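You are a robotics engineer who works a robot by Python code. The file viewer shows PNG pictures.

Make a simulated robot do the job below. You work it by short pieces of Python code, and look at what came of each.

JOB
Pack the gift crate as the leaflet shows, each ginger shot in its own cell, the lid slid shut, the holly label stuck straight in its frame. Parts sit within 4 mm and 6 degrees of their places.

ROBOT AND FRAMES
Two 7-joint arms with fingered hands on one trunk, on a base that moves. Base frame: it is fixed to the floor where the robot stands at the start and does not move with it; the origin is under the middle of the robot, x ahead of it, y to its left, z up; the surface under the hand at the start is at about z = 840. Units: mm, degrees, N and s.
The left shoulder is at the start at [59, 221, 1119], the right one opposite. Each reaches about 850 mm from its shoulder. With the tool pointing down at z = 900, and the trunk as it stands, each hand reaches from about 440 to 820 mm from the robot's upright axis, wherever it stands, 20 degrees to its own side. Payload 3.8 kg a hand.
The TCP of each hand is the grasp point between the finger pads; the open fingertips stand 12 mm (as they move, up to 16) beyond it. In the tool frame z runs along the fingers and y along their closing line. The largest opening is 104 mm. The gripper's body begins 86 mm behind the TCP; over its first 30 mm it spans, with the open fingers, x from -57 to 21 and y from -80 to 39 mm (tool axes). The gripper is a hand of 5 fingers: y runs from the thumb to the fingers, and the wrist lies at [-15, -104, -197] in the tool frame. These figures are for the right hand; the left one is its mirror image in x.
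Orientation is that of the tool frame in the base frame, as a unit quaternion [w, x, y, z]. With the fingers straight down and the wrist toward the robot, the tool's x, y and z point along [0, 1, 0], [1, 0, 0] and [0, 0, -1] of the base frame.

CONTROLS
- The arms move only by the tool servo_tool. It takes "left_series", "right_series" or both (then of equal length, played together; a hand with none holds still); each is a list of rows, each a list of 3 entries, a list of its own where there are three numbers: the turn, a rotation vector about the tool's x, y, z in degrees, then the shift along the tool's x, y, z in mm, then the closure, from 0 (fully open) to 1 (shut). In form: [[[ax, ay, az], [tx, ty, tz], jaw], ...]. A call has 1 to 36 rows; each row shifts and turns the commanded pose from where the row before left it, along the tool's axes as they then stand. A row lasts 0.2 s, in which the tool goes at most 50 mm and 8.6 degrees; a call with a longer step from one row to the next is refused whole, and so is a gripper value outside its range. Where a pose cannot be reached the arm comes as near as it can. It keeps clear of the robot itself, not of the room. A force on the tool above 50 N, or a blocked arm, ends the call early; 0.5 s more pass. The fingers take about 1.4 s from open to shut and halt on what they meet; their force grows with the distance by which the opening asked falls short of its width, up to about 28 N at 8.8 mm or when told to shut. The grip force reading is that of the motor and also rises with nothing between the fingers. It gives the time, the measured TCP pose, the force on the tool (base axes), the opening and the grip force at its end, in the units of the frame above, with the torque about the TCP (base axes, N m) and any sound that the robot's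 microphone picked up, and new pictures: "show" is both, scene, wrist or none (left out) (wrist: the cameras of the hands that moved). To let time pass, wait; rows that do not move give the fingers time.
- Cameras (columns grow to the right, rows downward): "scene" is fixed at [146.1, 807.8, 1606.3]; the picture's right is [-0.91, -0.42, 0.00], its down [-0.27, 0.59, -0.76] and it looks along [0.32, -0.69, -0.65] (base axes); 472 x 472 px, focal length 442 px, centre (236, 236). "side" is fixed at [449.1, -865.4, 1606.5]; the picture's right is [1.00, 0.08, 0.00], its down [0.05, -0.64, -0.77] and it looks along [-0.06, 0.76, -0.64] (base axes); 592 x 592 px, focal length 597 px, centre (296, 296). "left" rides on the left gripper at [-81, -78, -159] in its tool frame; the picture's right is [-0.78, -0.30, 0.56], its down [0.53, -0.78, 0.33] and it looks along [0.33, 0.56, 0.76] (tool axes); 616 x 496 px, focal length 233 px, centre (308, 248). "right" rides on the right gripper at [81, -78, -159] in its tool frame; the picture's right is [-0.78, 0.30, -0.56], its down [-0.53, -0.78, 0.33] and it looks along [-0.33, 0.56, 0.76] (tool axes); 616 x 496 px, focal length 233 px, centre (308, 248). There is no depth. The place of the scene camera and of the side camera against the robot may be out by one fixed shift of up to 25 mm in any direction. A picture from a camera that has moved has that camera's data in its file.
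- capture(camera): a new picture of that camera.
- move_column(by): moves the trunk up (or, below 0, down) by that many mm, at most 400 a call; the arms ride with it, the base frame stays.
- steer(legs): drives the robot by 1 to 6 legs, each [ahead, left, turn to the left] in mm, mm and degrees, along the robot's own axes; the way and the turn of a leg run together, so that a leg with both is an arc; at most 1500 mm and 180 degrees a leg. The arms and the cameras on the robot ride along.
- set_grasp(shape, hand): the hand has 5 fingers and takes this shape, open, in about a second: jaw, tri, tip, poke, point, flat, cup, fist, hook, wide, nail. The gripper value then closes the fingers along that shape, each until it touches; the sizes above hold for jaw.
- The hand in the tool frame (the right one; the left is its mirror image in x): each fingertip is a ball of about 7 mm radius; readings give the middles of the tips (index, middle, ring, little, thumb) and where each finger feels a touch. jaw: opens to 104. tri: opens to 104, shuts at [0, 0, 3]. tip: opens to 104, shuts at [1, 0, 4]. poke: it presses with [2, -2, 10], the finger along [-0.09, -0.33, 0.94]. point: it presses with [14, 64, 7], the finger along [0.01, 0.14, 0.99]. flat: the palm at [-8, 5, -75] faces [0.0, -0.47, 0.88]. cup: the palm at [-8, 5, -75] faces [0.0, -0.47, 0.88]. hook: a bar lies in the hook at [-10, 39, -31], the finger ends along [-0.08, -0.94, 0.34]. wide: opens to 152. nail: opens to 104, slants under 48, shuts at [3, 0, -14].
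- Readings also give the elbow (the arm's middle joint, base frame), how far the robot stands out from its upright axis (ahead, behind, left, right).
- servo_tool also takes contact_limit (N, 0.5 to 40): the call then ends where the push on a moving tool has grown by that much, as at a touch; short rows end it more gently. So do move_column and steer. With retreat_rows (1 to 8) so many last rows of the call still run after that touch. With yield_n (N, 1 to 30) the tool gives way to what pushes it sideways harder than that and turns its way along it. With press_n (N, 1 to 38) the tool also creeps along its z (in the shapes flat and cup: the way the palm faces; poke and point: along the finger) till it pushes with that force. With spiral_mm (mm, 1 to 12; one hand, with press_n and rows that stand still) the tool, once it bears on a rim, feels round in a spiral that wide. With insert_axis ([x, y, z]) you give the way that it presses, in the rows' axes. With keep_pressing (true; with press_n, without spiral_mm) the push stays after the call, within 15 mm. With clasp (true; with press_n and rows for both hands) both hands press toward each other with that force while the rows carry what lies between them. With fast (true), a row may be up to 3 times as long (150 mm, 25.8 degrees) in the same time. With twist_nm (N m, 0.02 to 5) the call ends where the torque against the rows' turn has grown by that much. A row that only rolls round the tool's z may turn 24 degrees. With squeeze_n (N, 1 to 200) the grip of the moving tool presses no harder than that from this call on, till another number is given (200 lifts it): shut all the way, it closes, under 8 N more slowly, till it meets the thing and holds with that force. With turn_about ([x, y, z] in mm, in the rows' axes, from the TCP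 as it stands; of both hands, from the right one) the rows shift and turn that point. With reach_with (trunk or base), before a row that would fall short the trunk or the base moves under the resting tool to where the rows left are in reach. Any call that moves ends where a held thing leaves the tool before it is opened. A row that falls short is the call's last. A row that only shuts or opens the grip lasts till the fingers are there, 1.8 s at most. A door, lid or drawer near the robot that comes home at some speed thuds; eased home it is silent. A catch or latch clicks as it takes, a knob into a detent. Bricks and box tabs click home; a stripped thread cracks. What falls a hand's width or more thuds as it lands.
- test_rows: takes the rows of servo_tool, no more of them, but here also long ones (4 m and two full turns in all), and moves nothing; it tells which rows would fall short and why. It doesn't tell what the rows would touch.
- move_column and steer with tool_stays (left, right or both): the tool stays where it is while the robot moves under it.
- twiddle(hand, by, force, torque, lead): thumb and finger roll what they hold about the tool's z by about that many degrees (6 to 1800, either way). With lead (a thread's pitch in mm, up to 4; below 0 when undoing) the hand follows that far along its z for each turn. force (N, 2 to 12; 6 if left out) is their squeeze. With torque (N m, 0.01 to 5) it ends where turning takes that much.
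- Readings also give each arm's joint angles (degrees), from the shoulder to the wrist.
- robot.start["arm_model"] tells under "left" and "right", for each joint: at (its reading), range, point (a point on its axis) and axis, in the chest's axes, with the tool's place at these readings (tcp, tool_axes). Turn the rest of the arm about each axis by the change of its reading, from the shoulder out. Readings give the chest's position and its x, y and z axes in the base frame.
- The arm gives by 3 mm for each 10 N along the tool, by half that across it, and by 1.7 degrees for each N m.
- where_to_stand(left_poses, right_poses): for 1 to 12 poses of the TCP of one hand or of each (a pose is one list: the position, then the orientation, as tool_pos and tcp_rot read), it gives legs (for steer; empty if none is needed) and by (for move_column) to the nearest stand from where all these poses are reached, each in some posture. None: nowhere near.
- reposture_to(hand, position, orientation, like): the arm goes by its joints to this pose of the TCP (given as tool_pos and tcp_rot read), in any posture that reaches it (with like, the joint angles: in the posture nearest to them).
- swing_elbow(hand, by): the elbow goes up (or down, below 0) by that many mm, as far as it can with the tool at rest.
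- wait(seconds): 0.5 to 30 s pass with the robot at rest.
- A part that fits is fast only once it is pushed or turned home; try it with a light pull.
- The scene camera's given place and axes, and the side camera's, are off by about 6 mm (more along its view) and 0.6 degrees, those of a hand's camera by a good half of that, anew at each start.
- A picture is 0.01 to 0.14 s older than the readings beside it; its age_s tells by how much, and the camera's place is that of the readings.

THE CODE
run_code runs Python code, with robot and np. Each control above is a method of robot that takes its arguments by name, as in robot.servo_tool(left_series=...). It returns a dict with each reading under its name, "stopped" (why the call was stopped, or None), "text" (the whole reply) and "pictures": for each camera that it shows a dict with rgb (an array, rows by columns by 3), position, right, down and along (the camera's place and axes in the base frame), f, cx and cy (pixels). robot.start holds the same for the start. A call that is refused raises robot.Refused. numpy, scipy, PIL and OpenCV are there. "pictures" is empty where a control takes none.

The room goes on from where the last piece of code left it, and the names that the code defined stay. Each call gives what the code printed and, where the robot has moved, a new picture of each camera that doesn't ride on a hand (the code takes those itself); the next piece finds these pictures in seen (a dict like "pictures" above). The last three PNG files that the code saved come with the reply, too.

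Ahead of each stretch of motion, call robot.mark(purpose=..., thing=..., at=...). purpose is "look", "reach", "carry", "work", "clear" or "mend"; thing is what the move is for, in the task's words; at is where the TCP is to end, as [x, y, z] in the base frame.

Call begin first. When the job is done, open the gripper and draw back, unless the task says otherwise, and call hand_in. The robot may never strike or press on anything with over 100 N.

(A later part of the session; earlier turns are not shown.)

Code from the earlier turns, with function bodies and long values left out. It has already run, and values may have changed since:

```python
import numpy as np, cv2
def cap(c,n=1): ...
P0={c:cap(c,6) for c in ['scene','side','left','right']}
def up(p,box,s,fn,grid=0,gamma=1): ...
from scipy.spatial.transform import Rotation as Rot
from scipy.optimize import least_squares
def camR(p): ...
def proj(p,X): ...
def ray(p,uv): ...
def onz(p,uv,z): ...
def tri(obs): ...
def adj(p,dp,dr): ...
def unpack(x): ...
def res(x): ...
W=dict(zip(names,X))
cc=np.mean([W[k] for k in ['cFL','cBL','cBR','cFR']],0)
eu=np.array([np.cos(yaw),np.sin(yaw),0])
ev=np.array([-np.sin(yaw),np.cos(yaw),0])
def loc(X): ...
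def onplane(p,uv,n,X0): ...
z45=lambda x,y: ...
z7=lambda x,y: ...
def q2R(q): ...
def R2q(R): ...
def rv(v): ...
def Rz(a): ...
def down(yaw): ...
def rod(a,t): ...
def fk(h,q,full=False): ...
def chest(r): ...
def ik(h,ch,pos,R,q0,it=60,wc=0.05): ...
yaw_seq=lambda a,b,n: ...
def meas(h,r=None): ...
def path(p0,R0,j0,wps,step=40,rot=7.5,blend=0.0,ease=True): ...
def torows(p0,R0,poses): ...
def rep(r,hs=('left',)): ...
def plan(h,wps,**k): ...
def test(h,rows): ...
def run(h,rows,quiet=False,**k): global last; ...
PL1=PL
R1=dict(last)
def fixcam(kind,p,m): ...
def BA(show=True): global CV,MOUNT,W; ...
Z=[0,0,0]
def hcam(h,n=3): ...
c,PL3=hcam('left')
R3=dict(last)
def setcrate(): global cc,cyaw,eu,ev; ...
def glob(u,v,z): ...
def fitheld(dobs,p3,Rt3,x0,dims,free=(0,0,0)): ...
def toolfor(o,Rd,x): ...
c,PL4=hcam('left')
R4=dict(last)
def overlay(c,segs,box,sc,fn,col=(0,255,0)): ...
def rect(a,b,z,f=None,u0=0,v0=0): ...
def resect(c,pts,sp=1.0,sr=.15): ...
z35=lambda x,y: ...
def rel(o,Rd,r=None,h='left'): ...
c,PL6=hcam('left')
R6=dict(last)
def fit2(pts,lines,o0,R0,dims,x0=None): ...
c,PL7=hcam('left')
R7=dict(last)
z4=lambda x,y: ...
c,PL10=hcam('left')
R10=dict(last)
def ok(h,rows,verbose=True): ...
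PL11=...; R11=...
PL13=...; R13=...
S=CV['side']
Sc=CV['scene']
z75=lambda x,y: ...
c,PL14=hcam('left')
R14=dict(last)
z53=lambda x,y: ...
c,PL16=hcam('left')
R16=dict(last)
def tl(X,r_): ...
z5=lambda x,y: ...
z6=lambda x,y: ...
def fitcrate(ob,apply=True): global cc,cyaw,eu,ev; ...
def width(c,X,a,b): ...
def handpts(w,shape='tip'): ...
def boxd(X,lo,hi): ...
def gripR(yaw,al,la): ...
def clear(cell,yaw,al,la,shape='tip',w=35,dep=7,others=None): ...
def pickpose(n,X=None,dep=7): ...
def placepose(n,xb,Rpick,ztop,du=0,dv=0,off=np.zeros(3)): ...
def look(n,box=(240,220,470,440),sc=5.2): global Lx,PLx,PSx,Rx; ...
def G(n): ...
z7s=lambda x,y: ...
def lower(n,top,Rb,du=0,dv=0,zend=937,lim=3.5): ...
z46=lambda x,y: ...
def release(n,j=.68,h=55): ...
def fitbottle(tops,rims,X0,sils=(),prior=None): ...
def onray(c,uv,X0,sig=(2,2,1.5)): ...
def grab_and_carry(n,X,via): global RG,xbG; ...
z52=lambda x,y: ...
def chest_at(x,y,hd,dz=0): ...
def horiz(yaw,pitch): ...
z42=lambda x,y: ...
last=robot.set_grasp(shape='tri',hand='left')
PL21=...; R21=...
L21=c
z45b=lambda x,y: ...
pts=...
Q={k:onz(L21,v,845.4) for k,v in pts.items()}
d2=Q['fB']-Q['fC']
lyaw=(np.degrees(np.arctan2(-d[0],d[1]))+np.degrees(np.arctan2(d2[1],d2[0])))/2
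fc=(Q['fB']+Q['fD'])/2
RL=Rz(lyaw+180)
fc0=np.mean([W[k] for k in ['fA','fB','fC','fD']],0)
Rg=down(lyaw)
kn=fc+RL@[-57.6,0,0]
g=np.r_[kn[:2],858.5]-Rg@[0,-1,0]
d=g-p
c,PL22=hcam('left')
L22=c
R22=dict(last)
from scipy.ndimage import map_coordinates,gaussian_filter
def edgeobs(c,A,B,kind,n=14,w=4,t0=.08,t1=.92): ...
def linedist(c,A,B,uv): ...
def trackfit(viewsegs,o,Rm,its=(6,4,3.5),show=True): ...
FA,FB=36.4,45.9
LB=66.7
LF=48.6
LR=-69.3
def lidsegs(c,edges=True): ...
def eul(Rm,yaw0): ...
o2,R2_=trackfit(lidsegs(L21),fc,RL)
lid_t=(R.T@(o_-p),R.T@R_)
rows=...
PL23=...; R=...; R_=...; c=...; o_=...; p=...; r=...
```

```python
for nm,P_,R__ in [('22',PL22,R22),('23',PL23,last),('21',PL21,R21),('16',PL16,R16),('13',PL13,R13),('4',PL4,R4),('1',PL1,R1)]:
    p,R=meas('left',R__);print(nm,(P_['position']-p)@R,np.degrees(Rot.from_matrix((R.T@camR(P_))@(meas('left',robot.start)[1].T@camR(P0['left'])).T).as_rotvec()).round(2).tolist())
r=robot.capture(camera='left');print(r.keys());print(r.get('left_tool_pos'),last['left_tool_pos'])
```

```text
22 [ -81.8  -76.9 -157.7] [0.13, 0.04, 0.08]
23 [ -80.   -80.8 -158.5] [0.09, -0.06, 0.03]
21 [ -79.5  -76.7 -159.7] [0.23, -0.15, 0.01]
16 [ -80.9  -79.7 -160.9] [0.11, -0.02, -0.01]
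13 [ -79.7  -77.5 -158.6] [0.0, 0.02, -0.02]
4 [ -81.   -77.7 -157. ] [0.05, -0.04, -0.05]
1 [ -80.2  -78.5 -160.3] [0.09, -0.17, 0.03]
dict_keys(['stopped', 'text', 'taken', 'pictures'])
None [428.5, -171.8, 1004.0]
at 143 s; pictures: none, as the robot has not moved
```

```python
CAMT=np.mean([(P_['position']-meas('left',R__)[0])@meas('left',R__)[1] for P_,R__ in [(PL22,R22),(PL23,last),(PL21,R21),(PL16,R16),(PL13,R13),(PL4,R4),(PL1,R1),(PL3,R3),(PL10,R10),(PL11,R11),(PL14,R14),(PL6,R6),(PL7,R7)]],0);print(CAMT)
CAMT=np.array([-81,-78,-159.])
def tcp_from_cam(P_,h='left'):
    R=meas(h)[1];return P_['position']-R@(CAMT*([1,1,1] if h=='left' else [-1,1,1])),R
p,R=tcp_from_cam(PL23);lid_t=(R.T@(o_-p),R.T@R_@rv([0,.8,0]));print(lid_t[0])
last=robot.steer(legs=[[24,-55,-6]]);rep(last,('left','right'));print(last['robot x, y, heading'])
def lidpose(u,v,z,pitch=0,yaw=0,roll=0):
    Rl=Rz(cyaw+yaw)@rv([roll,pitch,0]);o=glob(u,v,z)-Rl@[LF,0,0];Rt=Rl@lid_t[1].T;return o-Rt@lid_t[0],Rt
pt,Rt=lidpose(-74,0,958,pitch=1)
rows=plan('left',[(pt+[10,50,35],Rz(20)@Rt,1),(pt+[-8,3,10],Rt,1),(pt,Rt,1)],blend=1.0,step=28,rot=6.5)
p2,_=lidpose(54,0,953.5)
ok('left',rows+torows(pt,Rt,[(p2,Rt,1)]))
print(pt,p2)
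```

```text
[ -80.4  -78.1 -158.9]
[ -2.4 -57.6  12.3]
t 144.1 stopped None {}
left [ 412.1 -276.1 1005. ] yaw -125.9 z [   0.4   -0.1 -100. ] F [-0.1, 1.1, -0.7] M [-0.05, -0.02, 0.01] w 11.6 g 19.8 q [ 72.  62. -61. 108. 109. -76. -50.] el [380.6, 109.4, 1144.3]
right [  39.4 -757.6 1280.4] yaw -34.7 z [  -0.3    0.1 -100. ] F [0.8, 0.7, 0.1] M [0.01, -0.03, 0.01] w 103.6 g 0.0 q [ 26. 105.  16.  99. 105. -88.  13.] el [-298.1, -597.7, 1286.5]
[-39.0, -167.0, -34.7]
12 every row is in reach
[ 275.  -376.3  972.1] [ 401.8 -392.6  965.8]
at 144 s; pictures: scene, side
```

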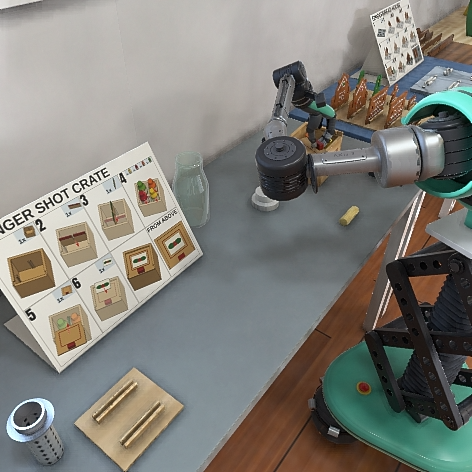

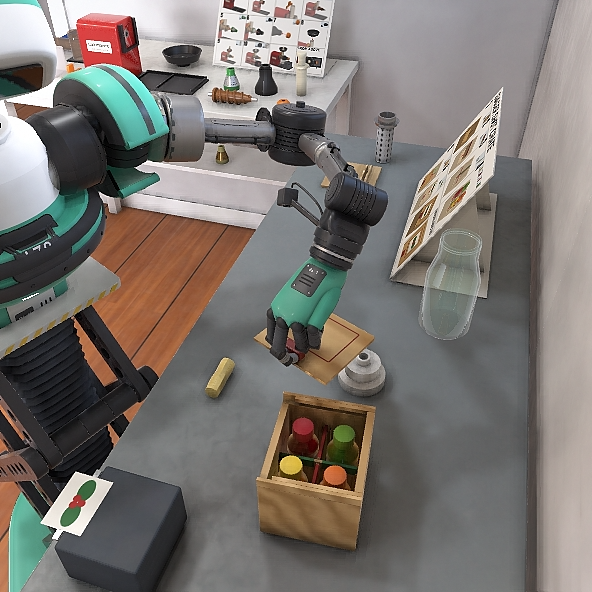

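```python
r=run('left',rows);print(r['left_touch'])
def lidlook(show=True):
    global Lx,PLx,PSx,PCx,o_,R_
    Lx,PLx=hcam('left',4);PSx=cap('side',4);PCx=cap('scene',4)
    p,R=tcp_from_cam(PLx);o_,R_=trackfit(lidsegs(Lx,False)+lidsegs(Lx)[4:6],p+R@lid_t[0],R@lid_t[1],its=(8,6,4,3.5));print('lid in tool',R.T@(o_-p),'rot vs crate',eul(R_,cyaw))
    up(Lx,(240,280,616,496),3.3,'a.png',10,gamma=.8);up(PSx,(150,360,390,520),5,'b.png',10,gamma=.8)
lidlook();up(PCx,(280,100,400,200),9,'c.png',10)
```

```text
t 146.9 stopped None {}
left [ 274.9 -377.   971. ] yaw 172.5 z [  -1.3   -0.9 -100. ] F [0.5, 0.4, -0.7] M [0.02, 0.04, 0.02] w 10.8 g 20.3 q [ 75.  24. -70.  91. 110. -99. -84.] el [386.5, -80.9, 1111.6]
[[-8.9, 7.0, 4.0], [7.9, 7.0, 2.5], None, None, [0.1, -8.9, 2.0]]
n 83 med res 0.14 [0.1, 0.1, 0.3, -0.1, -0.5, -0.2]
lid in tool [ -2.5 -57.4  12.3] rot vs crate [-1.1  0.6  0.4]
at 147 s; pictures: scene, side, a.png, b.png, c.png
```

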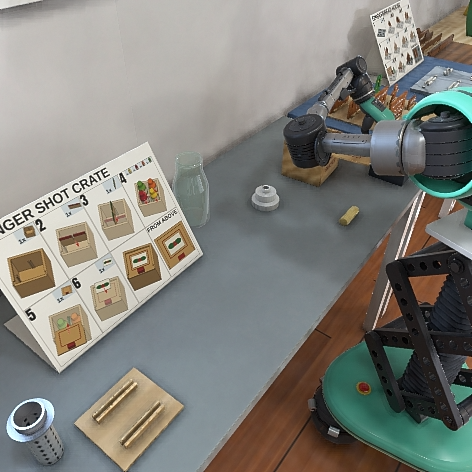

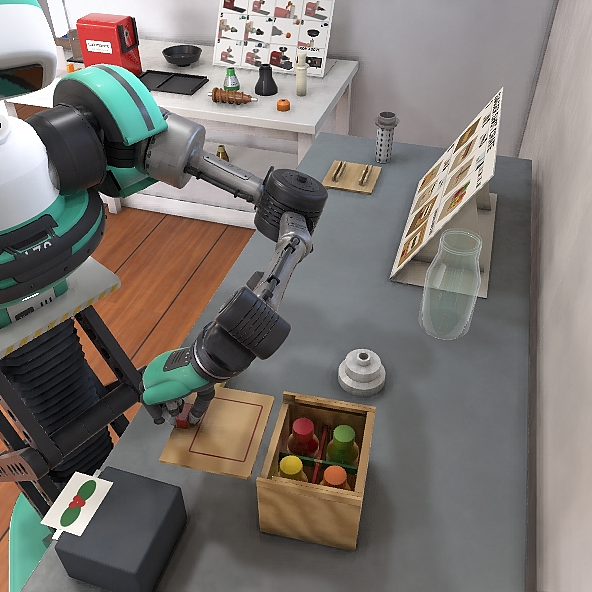

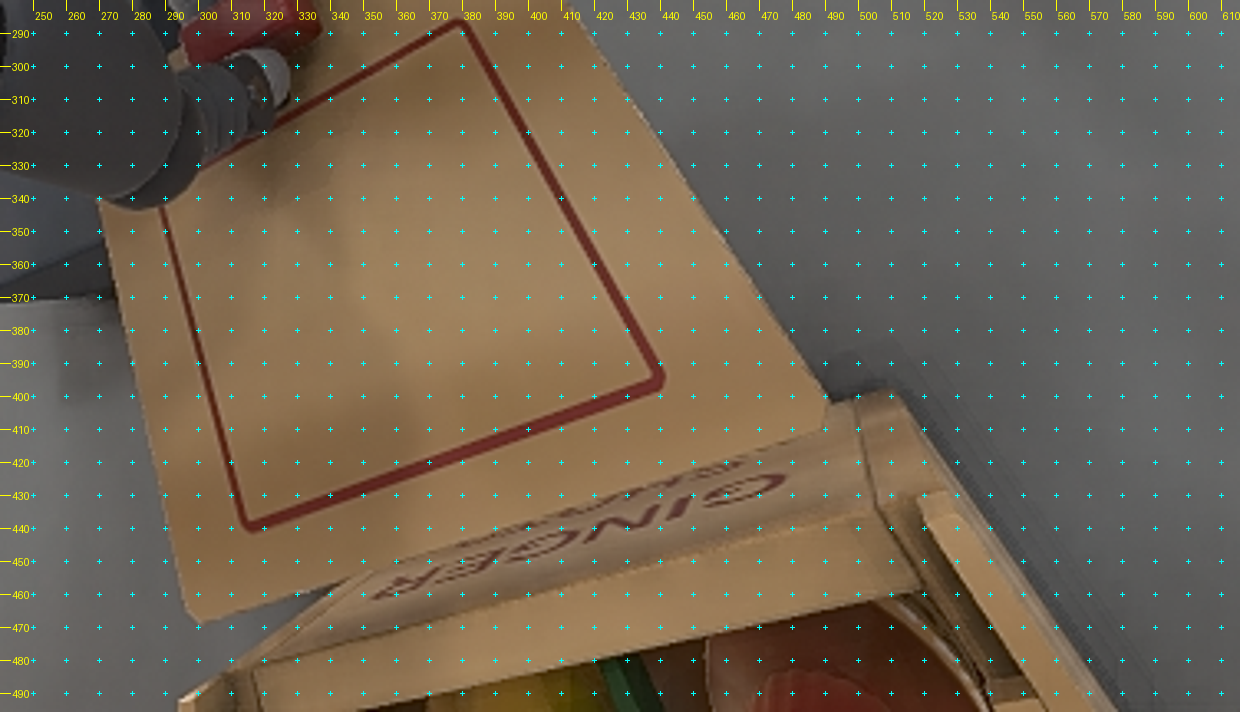

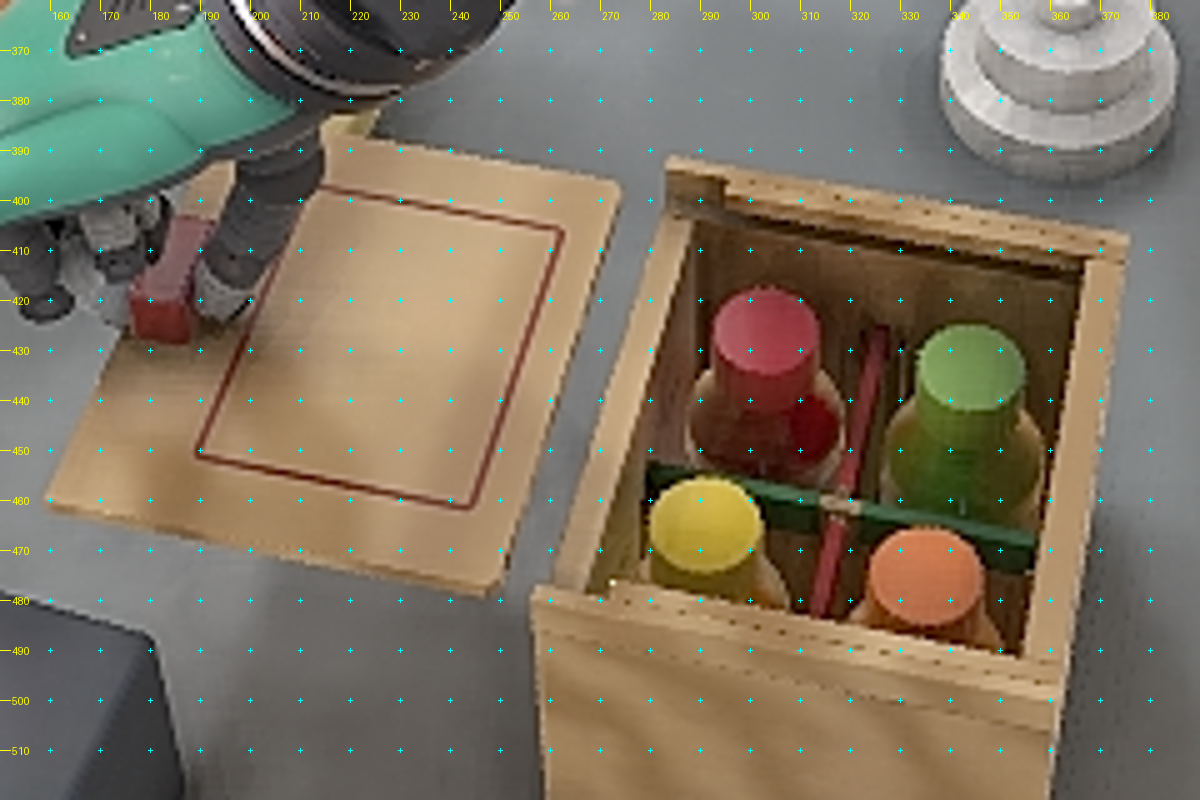

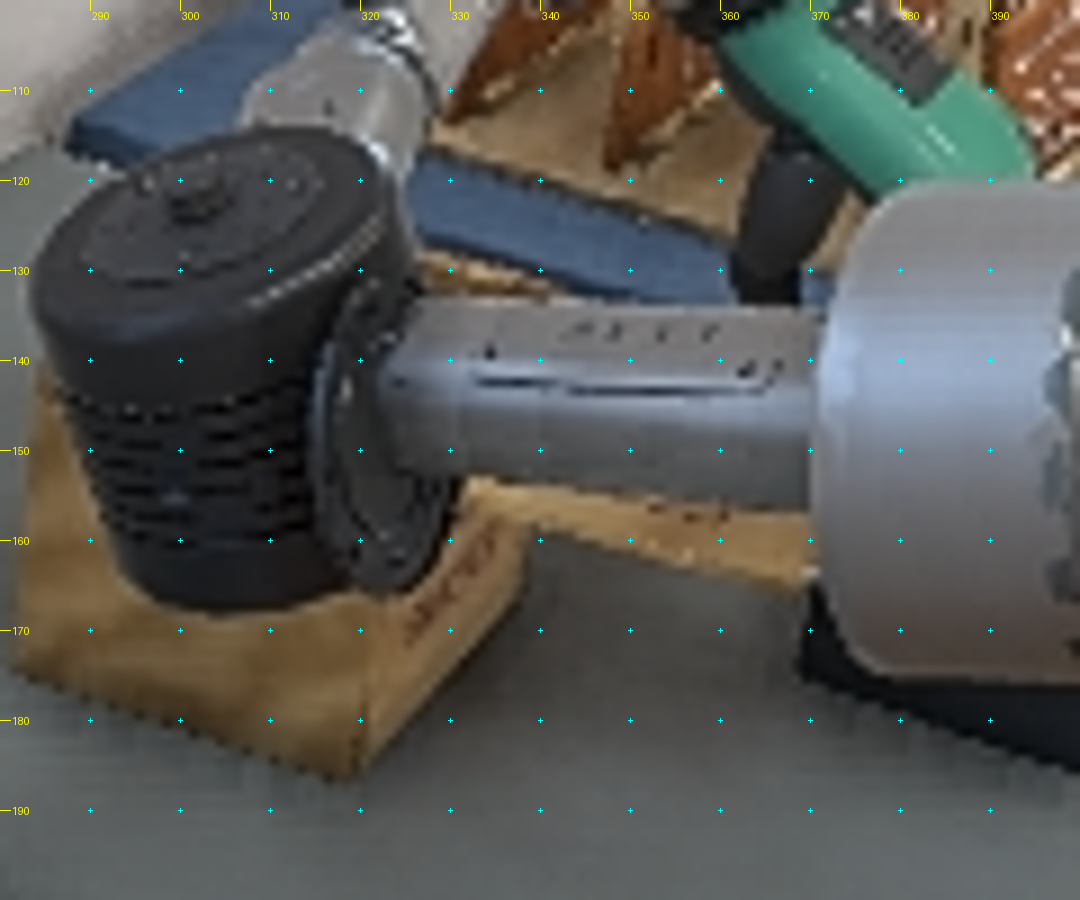

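```python
up(PLx,(470,385,590,496),9,'a.png',10,gamma=.7);up(PLx,(280,440,370,496),12,'b.png',10,gamma=.7)
Sx=dict(S);Sx['rgb']=PSx['rgb']
def cratesegs_side(c):
    return [(c,(-64.2,71.5,961.7),(64.4,71.5,961.7),'edge'),(c,(64.4,71.5,961.7),(64.4,-71.5,961.7),'edge'),(c,(-64.2,-61.6,948.8),(-64.2,61.6,948.8),'edge'),(c,(-54.3,-58,948.8),(-54.3,58,948.8),'edge'),
    (c,(-46,-61.8,961.7),(54,-61.8,961.7),'edge'),(c,(54.2,-61,961.7),(54.2,61,961.7),'edge'),(c,(-64.2,-71.5,961.7),(-64.2,-71.5,841.5),'edge'),(c,(-64.2,-71.5,841.5),(64.2,-71.5,841.5),'edge')]
o0=np.r_[cc[:2],0]
for c_,A,B,k in cratesegs_side(Sx):
    A,B=o0+Rz(cyaw)@A,o0+Rz(cyaw)@B;U=np.array(edgeobs(c_,A,B,k,w=2.5));print(linedist(c_,A,B,U).round(1) if len(U) else None)
print(loc(o_),loc(o_+R_@[LF,LB,0]),loc(o_+R_@[LF,-LB,0]))
for k in [(FA,FB,0),(FA,-FB,0),(-FA,-FB,0),(LR,-LB,0)]: print(proj(S,o_+R_@k))
for k in [(-64.2,67.5,961.7),(-64.2,71.5,961.7),(-64.2,61.6,948.8),(-54.3,61.6,948.8),(-46,61.6,961.7),(-64.2,71.5,841.5),(-64.2,-61.6,948.8),(-64.2,-67.5,961.7),(-64.2,-67.5,949)]: print(k,proj(Lx,glob(*k)))
```

```text
[-0.7 -0.6 -0.7 -0.4 -0.5 -0.3 -0.4 -0.5 -0.2]
[ 0.2  0.  -0.3 -0.3 -0.4 -0.2 -0.4 -0.1 -0.8 -0.8 -0.7 -0.7 -0.7 -0.7]
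[0.5 0.5 0.4 0.3 0.6 0.4 0.3 0.2 0.5 0.5 0.4 0.5 0.2 0.4]
[-0.3 -0.2 -0.2 -0.2 -0.1 -0.2  0.1 -0.1  0.   0.   0.1 -0.1  0.1 -0. ]
[-0.1 -0.1 -0.  -0.1 -0.1 -0.1 -0.1 -0.1 -0.1 -0.1 -0.1  0.  -0.1  0.1]
[-0.2 -0.2 -0.4 -0.4 -0.2 -0.2 -0.1  0.1  0.1 -0.  -0.2  0.   0.2 -0. ]
[ 0.5 -0.1  0.1  0.4 -0.  -0.1  0.1  0.3 -0.2 -0.2  0.   0.3  0.2 -0.3]
[0.4 0.2 0.1 0.5 0.3 0.2 1.1 0.3 0.5 0.5 0.4]
[-120.5    0.5  957.3] [-72.4  67.5 955.5] [-71.5 -65.9 958. ]
[264.9 405.5]
[246.9 460.7]
[191.5 450.1]
[160.9 458.8]
(-64.2, 67.5, 961.7) [508.9 431.7]
(-64.2, 71.5, 961.7) [518.  429.3]
(-64.2, 61.6, 948.8) [495.1 428.4]
(-54.3, 61.6, 948.8) [510.  452.5]
(-46, 61.6, 961.7) [527.2 486.3]
(-64.2, 71.5, 841.5) [503.7 394. ]
(-64.2, -61.6, 948.8) [312.4 477.7]
(-64.2, -67.5, 961.7) [294.8 487.3]
(-64.2, -67.5, 949) [305.8 479.5]
at 147 s; pictures: a.png, b.png
```

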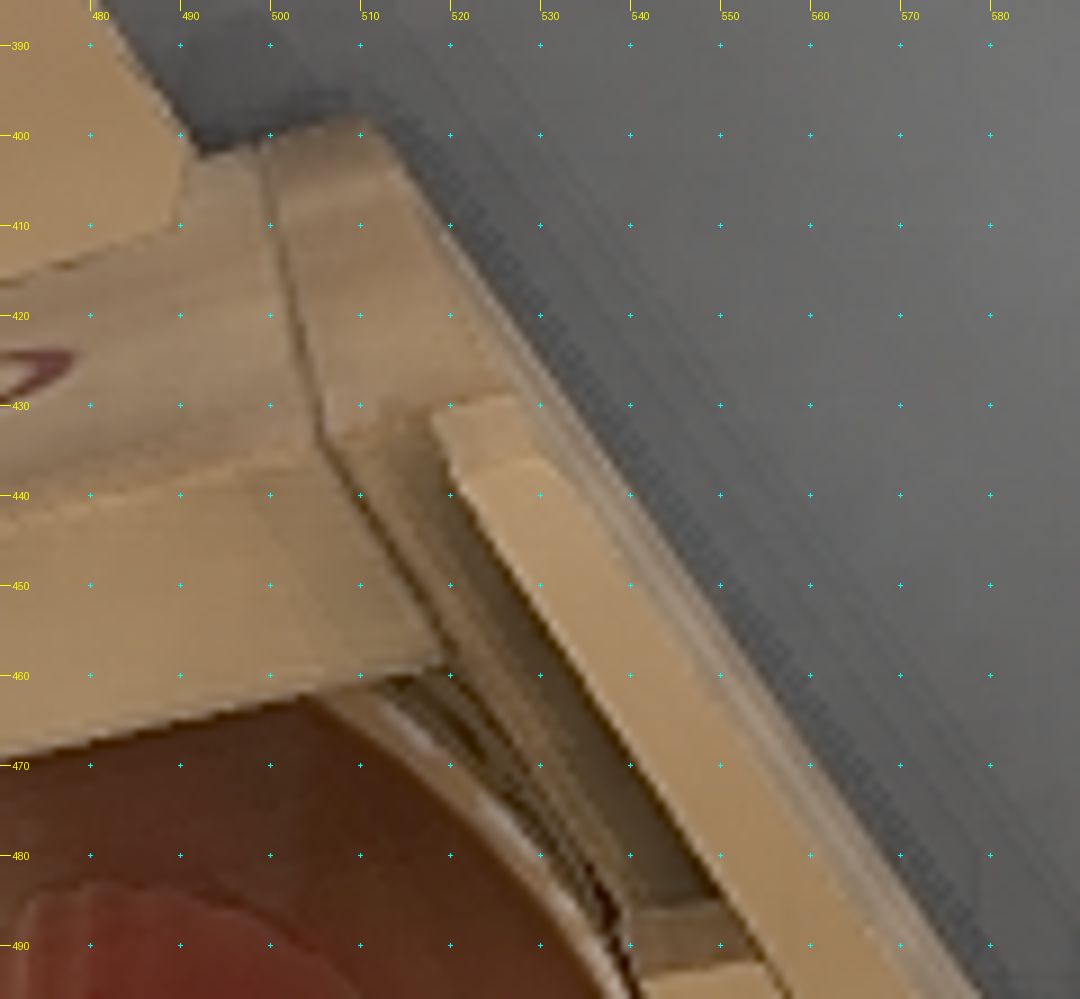

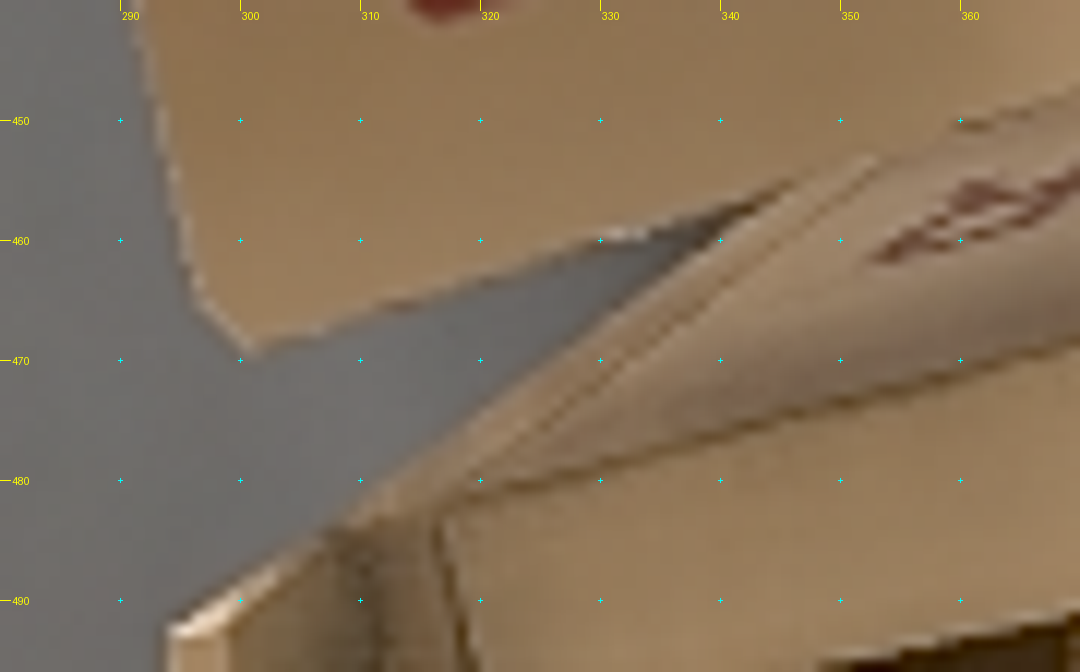

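```python
Lr=resect(Lx,[(glob(-64.2,67.5,961.7),(520.3,437.8)),(glob(-64.2,71.5,961.7),(530,435.7)),(glob(-64.2,61.6,948.8),(505.8,433.8)),(glob(-54.3,61.6,948.8),(520.8,458.7)),(glob(-46,61.6,961.7),(540.7,493.7)),(glob(-64.2,71.5,841.5),(510.5,397.8)),(glob(-64.2,-61.6,948.8),(316.3,482.3)),(glob(-64.2,-67.5,961.7),(299,492.3)),(glob(-64.2,-71.5,961.7),(294,492.3)),(glob(-46,67.5,961.7),(555,491.8))],5,.25)
def lidsegs_side(c): return [(c,(-10,FB,0),(FA,FB,0),'ridge'),(c,(FA,FB,0),(FA,-FB,0),'ridge'),(c,(-FA,-FB,0),(FA,-FB,0),'ridge'),(c,(-FA,-FB,0),(-FA,-20,0),'ridge')]
def refit(Lr):
    Tr=camR(Lr)@camR(Lx).T;o=Lr['position']+Tr@(o_-Lx['position']);Rm=Tr@R_
    Sx=dict(S);Sx['rgb']=PSx['rgb']
    def sh(o,Rm): print('  centre',loc(o),'lead L',loc(o+Rm@[LF,LB,0]),'lead R',loc(o+Rm@[LF,-LB,0]),'rear',loc(o+Rm@[LR,0,0]),'rot',eul(Rm,cyaw))
    sh(o,Rm)
    o,Rm=trackfit(lidsegs(Lr,False)+lidsegs(Lr)[4:6]+lidsegs_side(Sx),o,Rm,its=(4,3.5,3));sh(o,Rm);return o,Rm
oL,RLd=refit(Lr)
```

```text
resect [-2.55, -2.8, 0.03, 0.14, -0.13, -0.21] [ 0.1 -0.1 -0.1 -0.4 -0.6  0.1  0.1  0.1 -0.6  0.7 -0.2 -0.2  0.2 -0.2 -0.2 -0.3  0.3  0.8  0.9 -0. ]
  centre [-123.3   -2.5  957.3] lead L [-75.3  64.6 955.5] lead R [-74.1 -68.7 957.8] rear [-192.6   -3.1  958.3] rot [-1.   0.8  0.5]
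n 140 med res 0.21 [0.2, 0.3, 0.3, -0.3, -0.3, -0.2, -0.1, -0.1, -0.1, 0.1]
  centre [-123.2   -2.2  958. ] lead L [-75.3  64.9 957.1] lead R [-74.  -68.4 958.5] rear [-192.5   -2.9  958.3] rot [-0.6  0.2  0.6]
at 147 s; pictures: none, as the robot has not moved
```

```python
def lidrows(targets,oL,RLd,Lr,step=4):
    R=meas('left')[1];p=Lr['position']-R@CAMT
    t=(R.T@(oL-p),R.T@RLd);wps=[]
    for u,v,z,pitch in targets:
        Rl=Rz(cyaw)@rv([0,pitch,0]);o=glob(u,v,z)-Rl@[LF,0,0];Rt=Rl@t[1].T;wps.append((o-Rt@t[0],Rt,1))
    return torows(p,R,path(p,R,1,wps,step=step,rot=1,ease=False,blend=.3))
oL[2]=957.7;RLd=Rz(cyaw)@rv([-.7,.5,.55])
robot.mark(purpose='work',thing='lid',at=[402,-392,966])
rows=lidrows([(-68,0,956,.8),(-56,0,954.8,.8),(-52,0,952.3,.8),(-30,0,952.4,.7)],oL,RLd,Lr)
r=run('left',rows,contact_limit=3);print(len(rows),r['left_touch'])
lidlook()
```

```text
t 149.7 stopped None {}
left [ 317.8 -379.3  966.6] yaw 171.7 z [  -1.5    0.8 -100. ] F [-0.7, 1.9, -0.1] M [-0.01, -0.02, 0.03] w 10.8 g 19.8 q [  78.   23.  -71.   81.  110. -103.  -92.] el [388.7, -86.4, 1121.3]
12 [[-9.5, 7.4, 4.0], [8.0, 6.4, 2.9], None, None, [0.6, -9.4, 2.1]]
n 81 med res 0.08 [0.1, 0.0, 0.2, -0.1, -0.3, -0.2]
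lid in tool [ -2.9 -58.   11.9] rot vs crate [-0.2 -0.5  0. ]
at 150 s; pictures: scene, side, a.png, b.png
```

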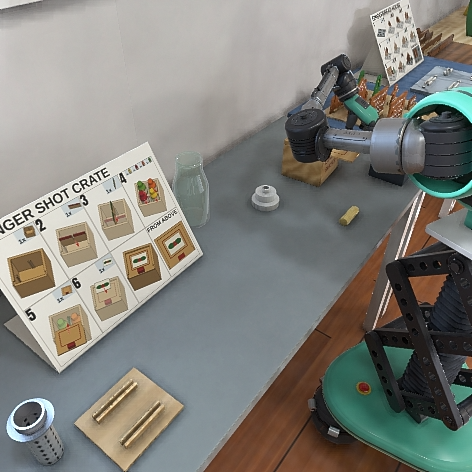

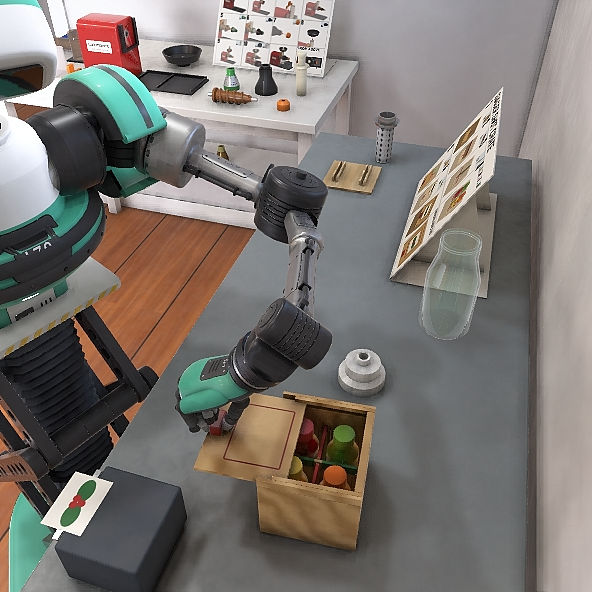

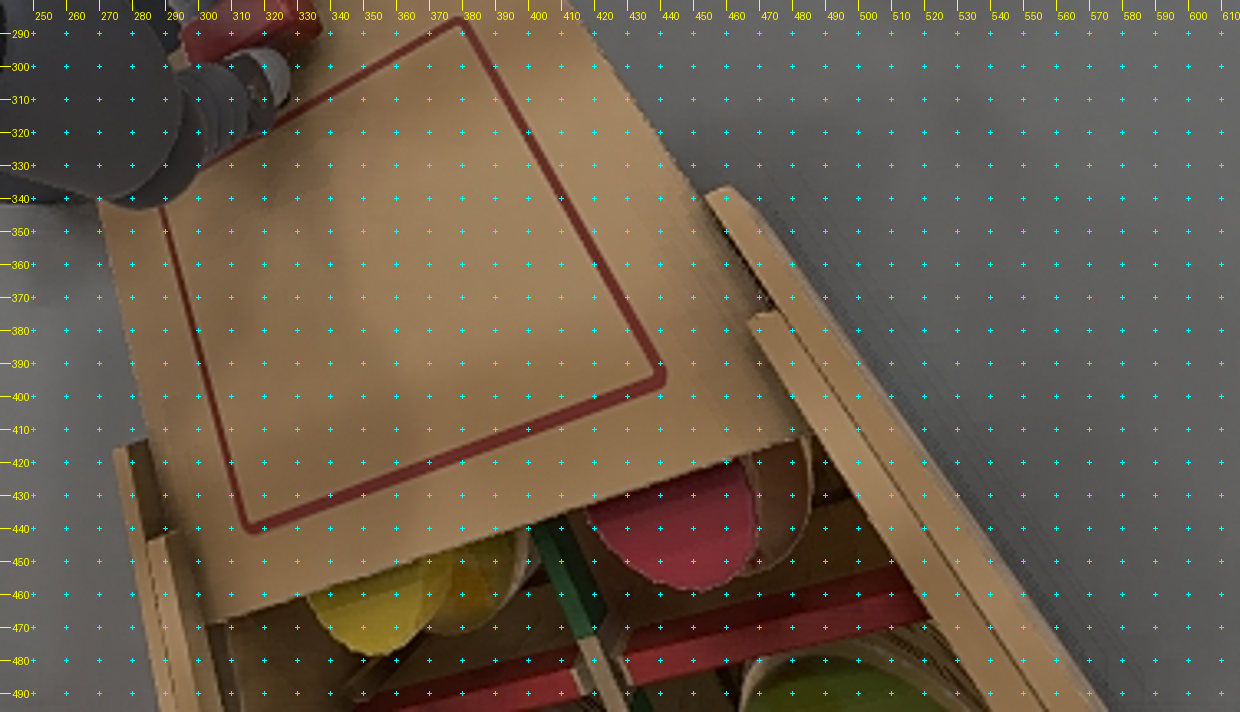

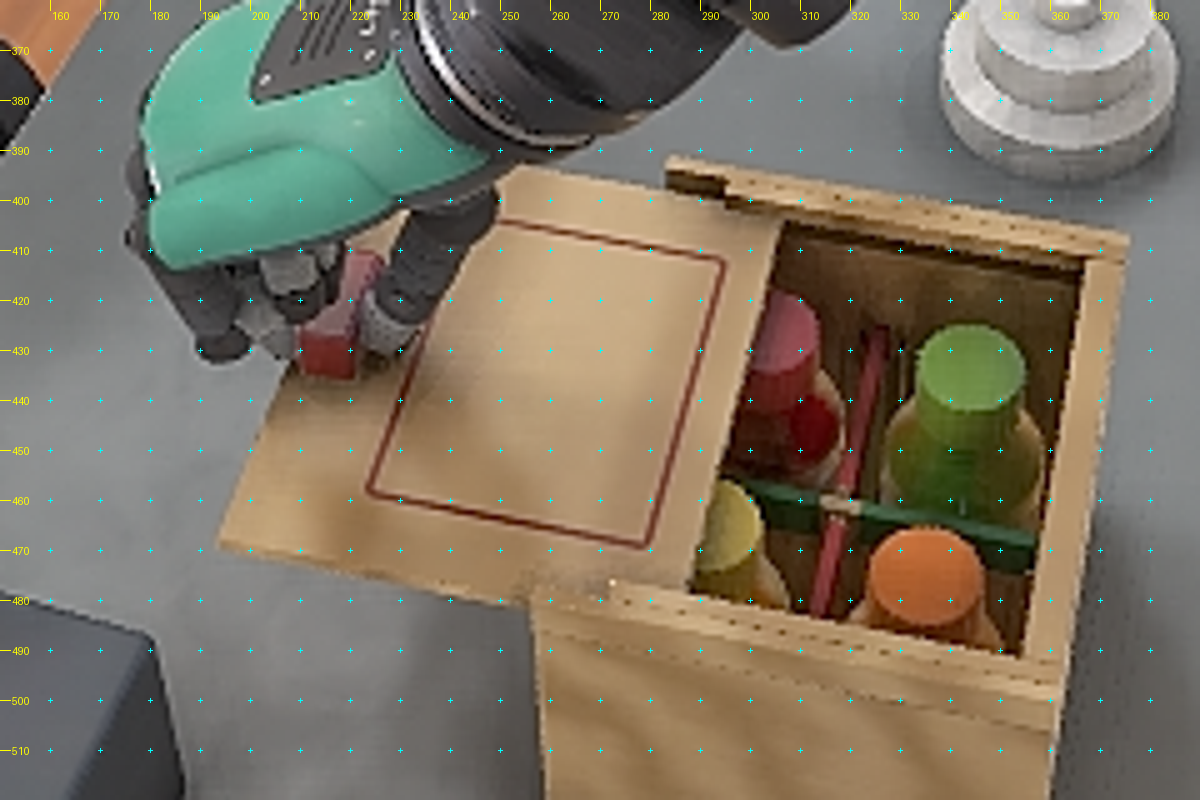

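```python
p,R=meas('left')
rows=torows(p,R,[(p+eu*d+ev*.3*min(d/10,1),R,1) for d in np.linspace(0,89,19)[1:]])
if ok('left',rows):
    r=run('left',rows,contact_limit=4.5);print((meas('left')[0]-p)@eu,r['left_touch']);print([l for l in r['text'].split('\n') if 'sound' in l or 'hear' in l or 'click' in l])
    Lx,PLx=hcam('left',4);PSx=cap('side',4)
    up(Lx,(240,220,616,496),3.3,'a.png',10,gamma=.8);up(PSx,(230,370,390,560),6,'b.png',10,gamma=.8)
```

```text
18 every row is in reach
t 153.7 stopped None {}
left [ 403.5 -391.5  967.3] yaw 171.7 z [  -1.8    0.8 -100. ] F [-3.0, 1.5, -0.8] M [0.03, 0.06, 0.01] w 10.9 g 20.0 q [  82.   17.  -71.   57.  107. -111. -108.] el [378.2, -118.2, 1141.5]
86.5565964417969 [[-8.8, 8.8, 4.0], [9.0, 8.3, 2.8], None, None, [-0.5, -7.3, 1.9]]
[]
at 154 s; pictures: scene, side, a.png, b.png
```

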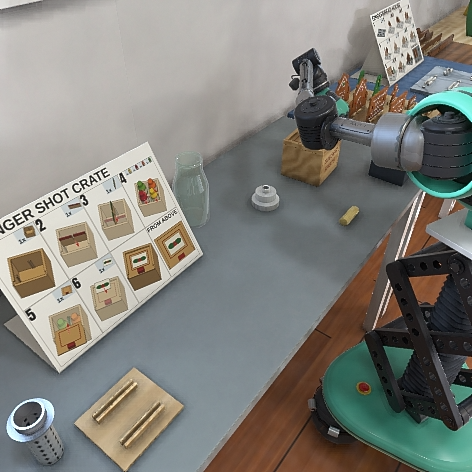

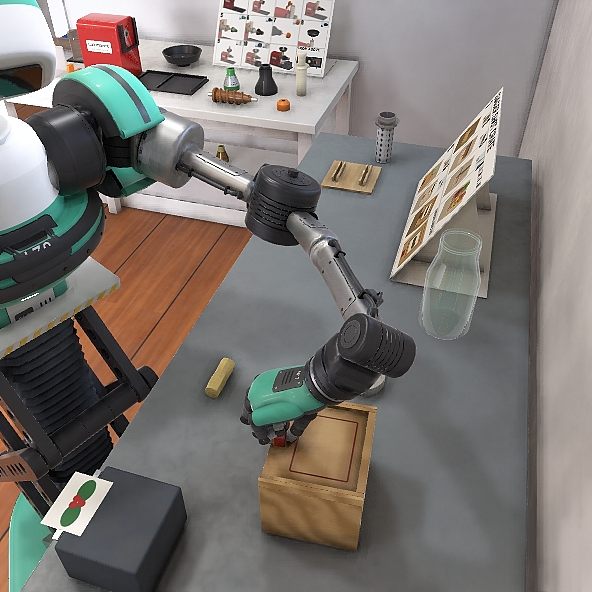

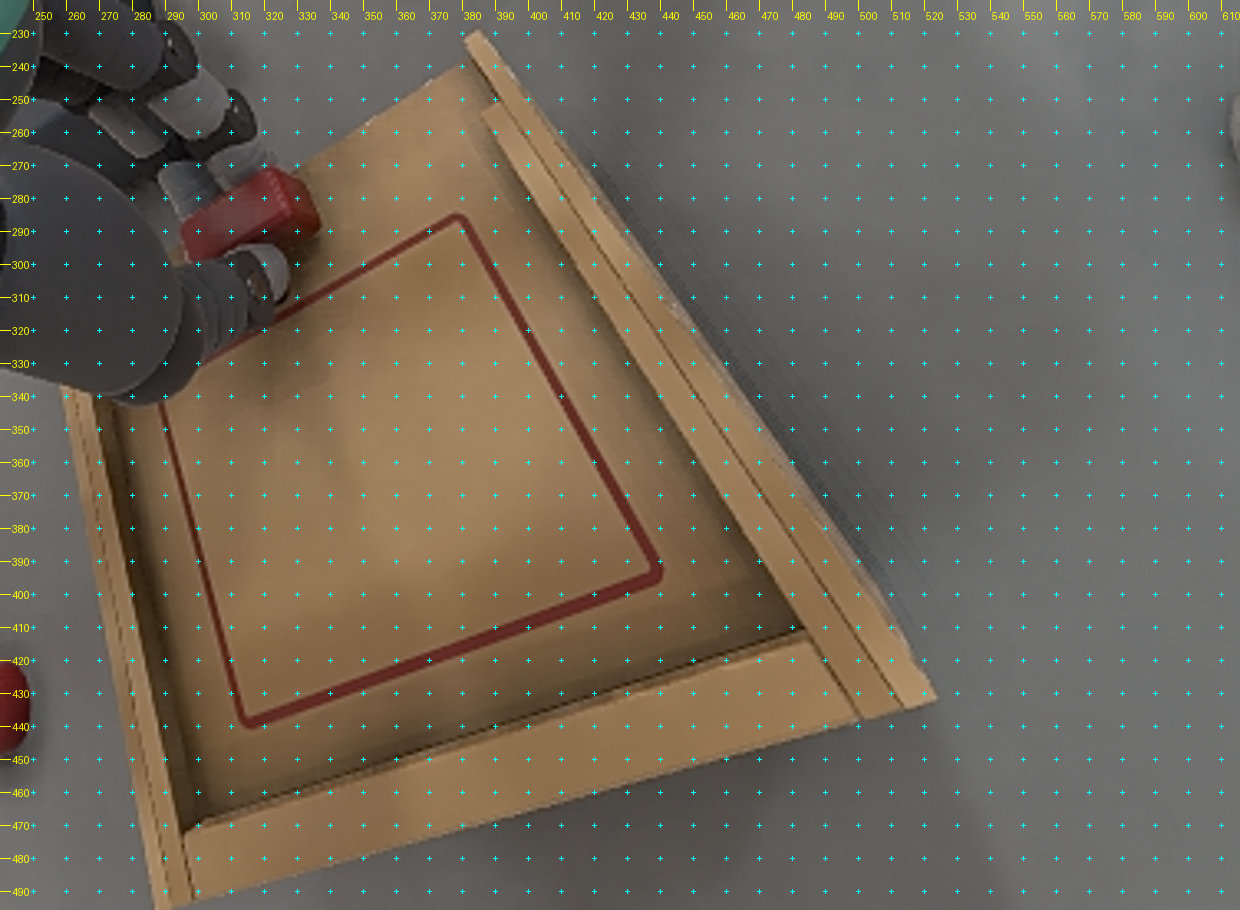

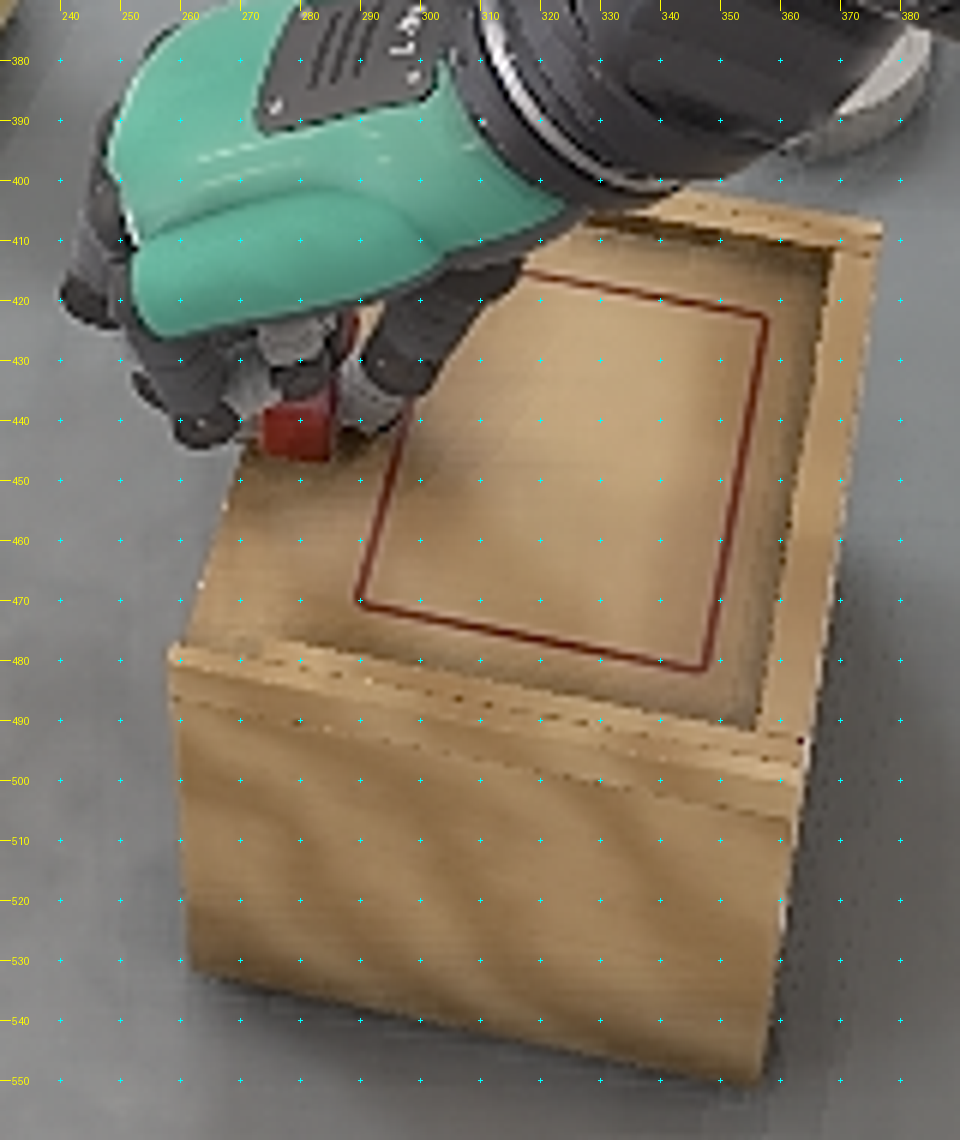

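```python
ps=cap('side',4);pc=cap('scene',4);Sx=dict(S);Sx['rgb']=ps['rgb'];Scx=dict(Sc);Scx['rgb']=pc['rgb']
up(Sx,None,1.7,'a.png');up(Scx,None,2,'b.png')
cr,raw=hcam('right',3);up(cr,None,1.7,'c.png')
print(W.keys()); print(MOUNT)
```

```text
dict_keys(['lA', 'lB', 'lD', 'fA', 'fB', 'fC', 'fD', 'knob', 'cFL', 'cBL', 'cBR', 'cFR', 'red', 'orange', 'yellow', 'green', 'hole', 'rdA', 'rdB', 'gdA', 'gdB', 'labA', 'labB', 'labC', 'sFR', 'sBR', 'sFL', 'sBL', 'cBRi', 'lipRi', 'lipLi', 'cFRb', 'cFLb'])
{'scene': array([  9.5, -11.9, -13.2,  -0. ,   0.1,  -0.1]), 'side': array([ 14.2,  -0.8, -11.2,   0.2,  -0.2,  -0.3]), 'left': array([ 0.3,  1.8,  0. , -0.1, -0.1,  0.4]), 'right': array([ 0.4, -0.4,  5.8,  0.3,  0.1, -0.1])}
at 154 s; pictures: a.png, b.png, c.png
```

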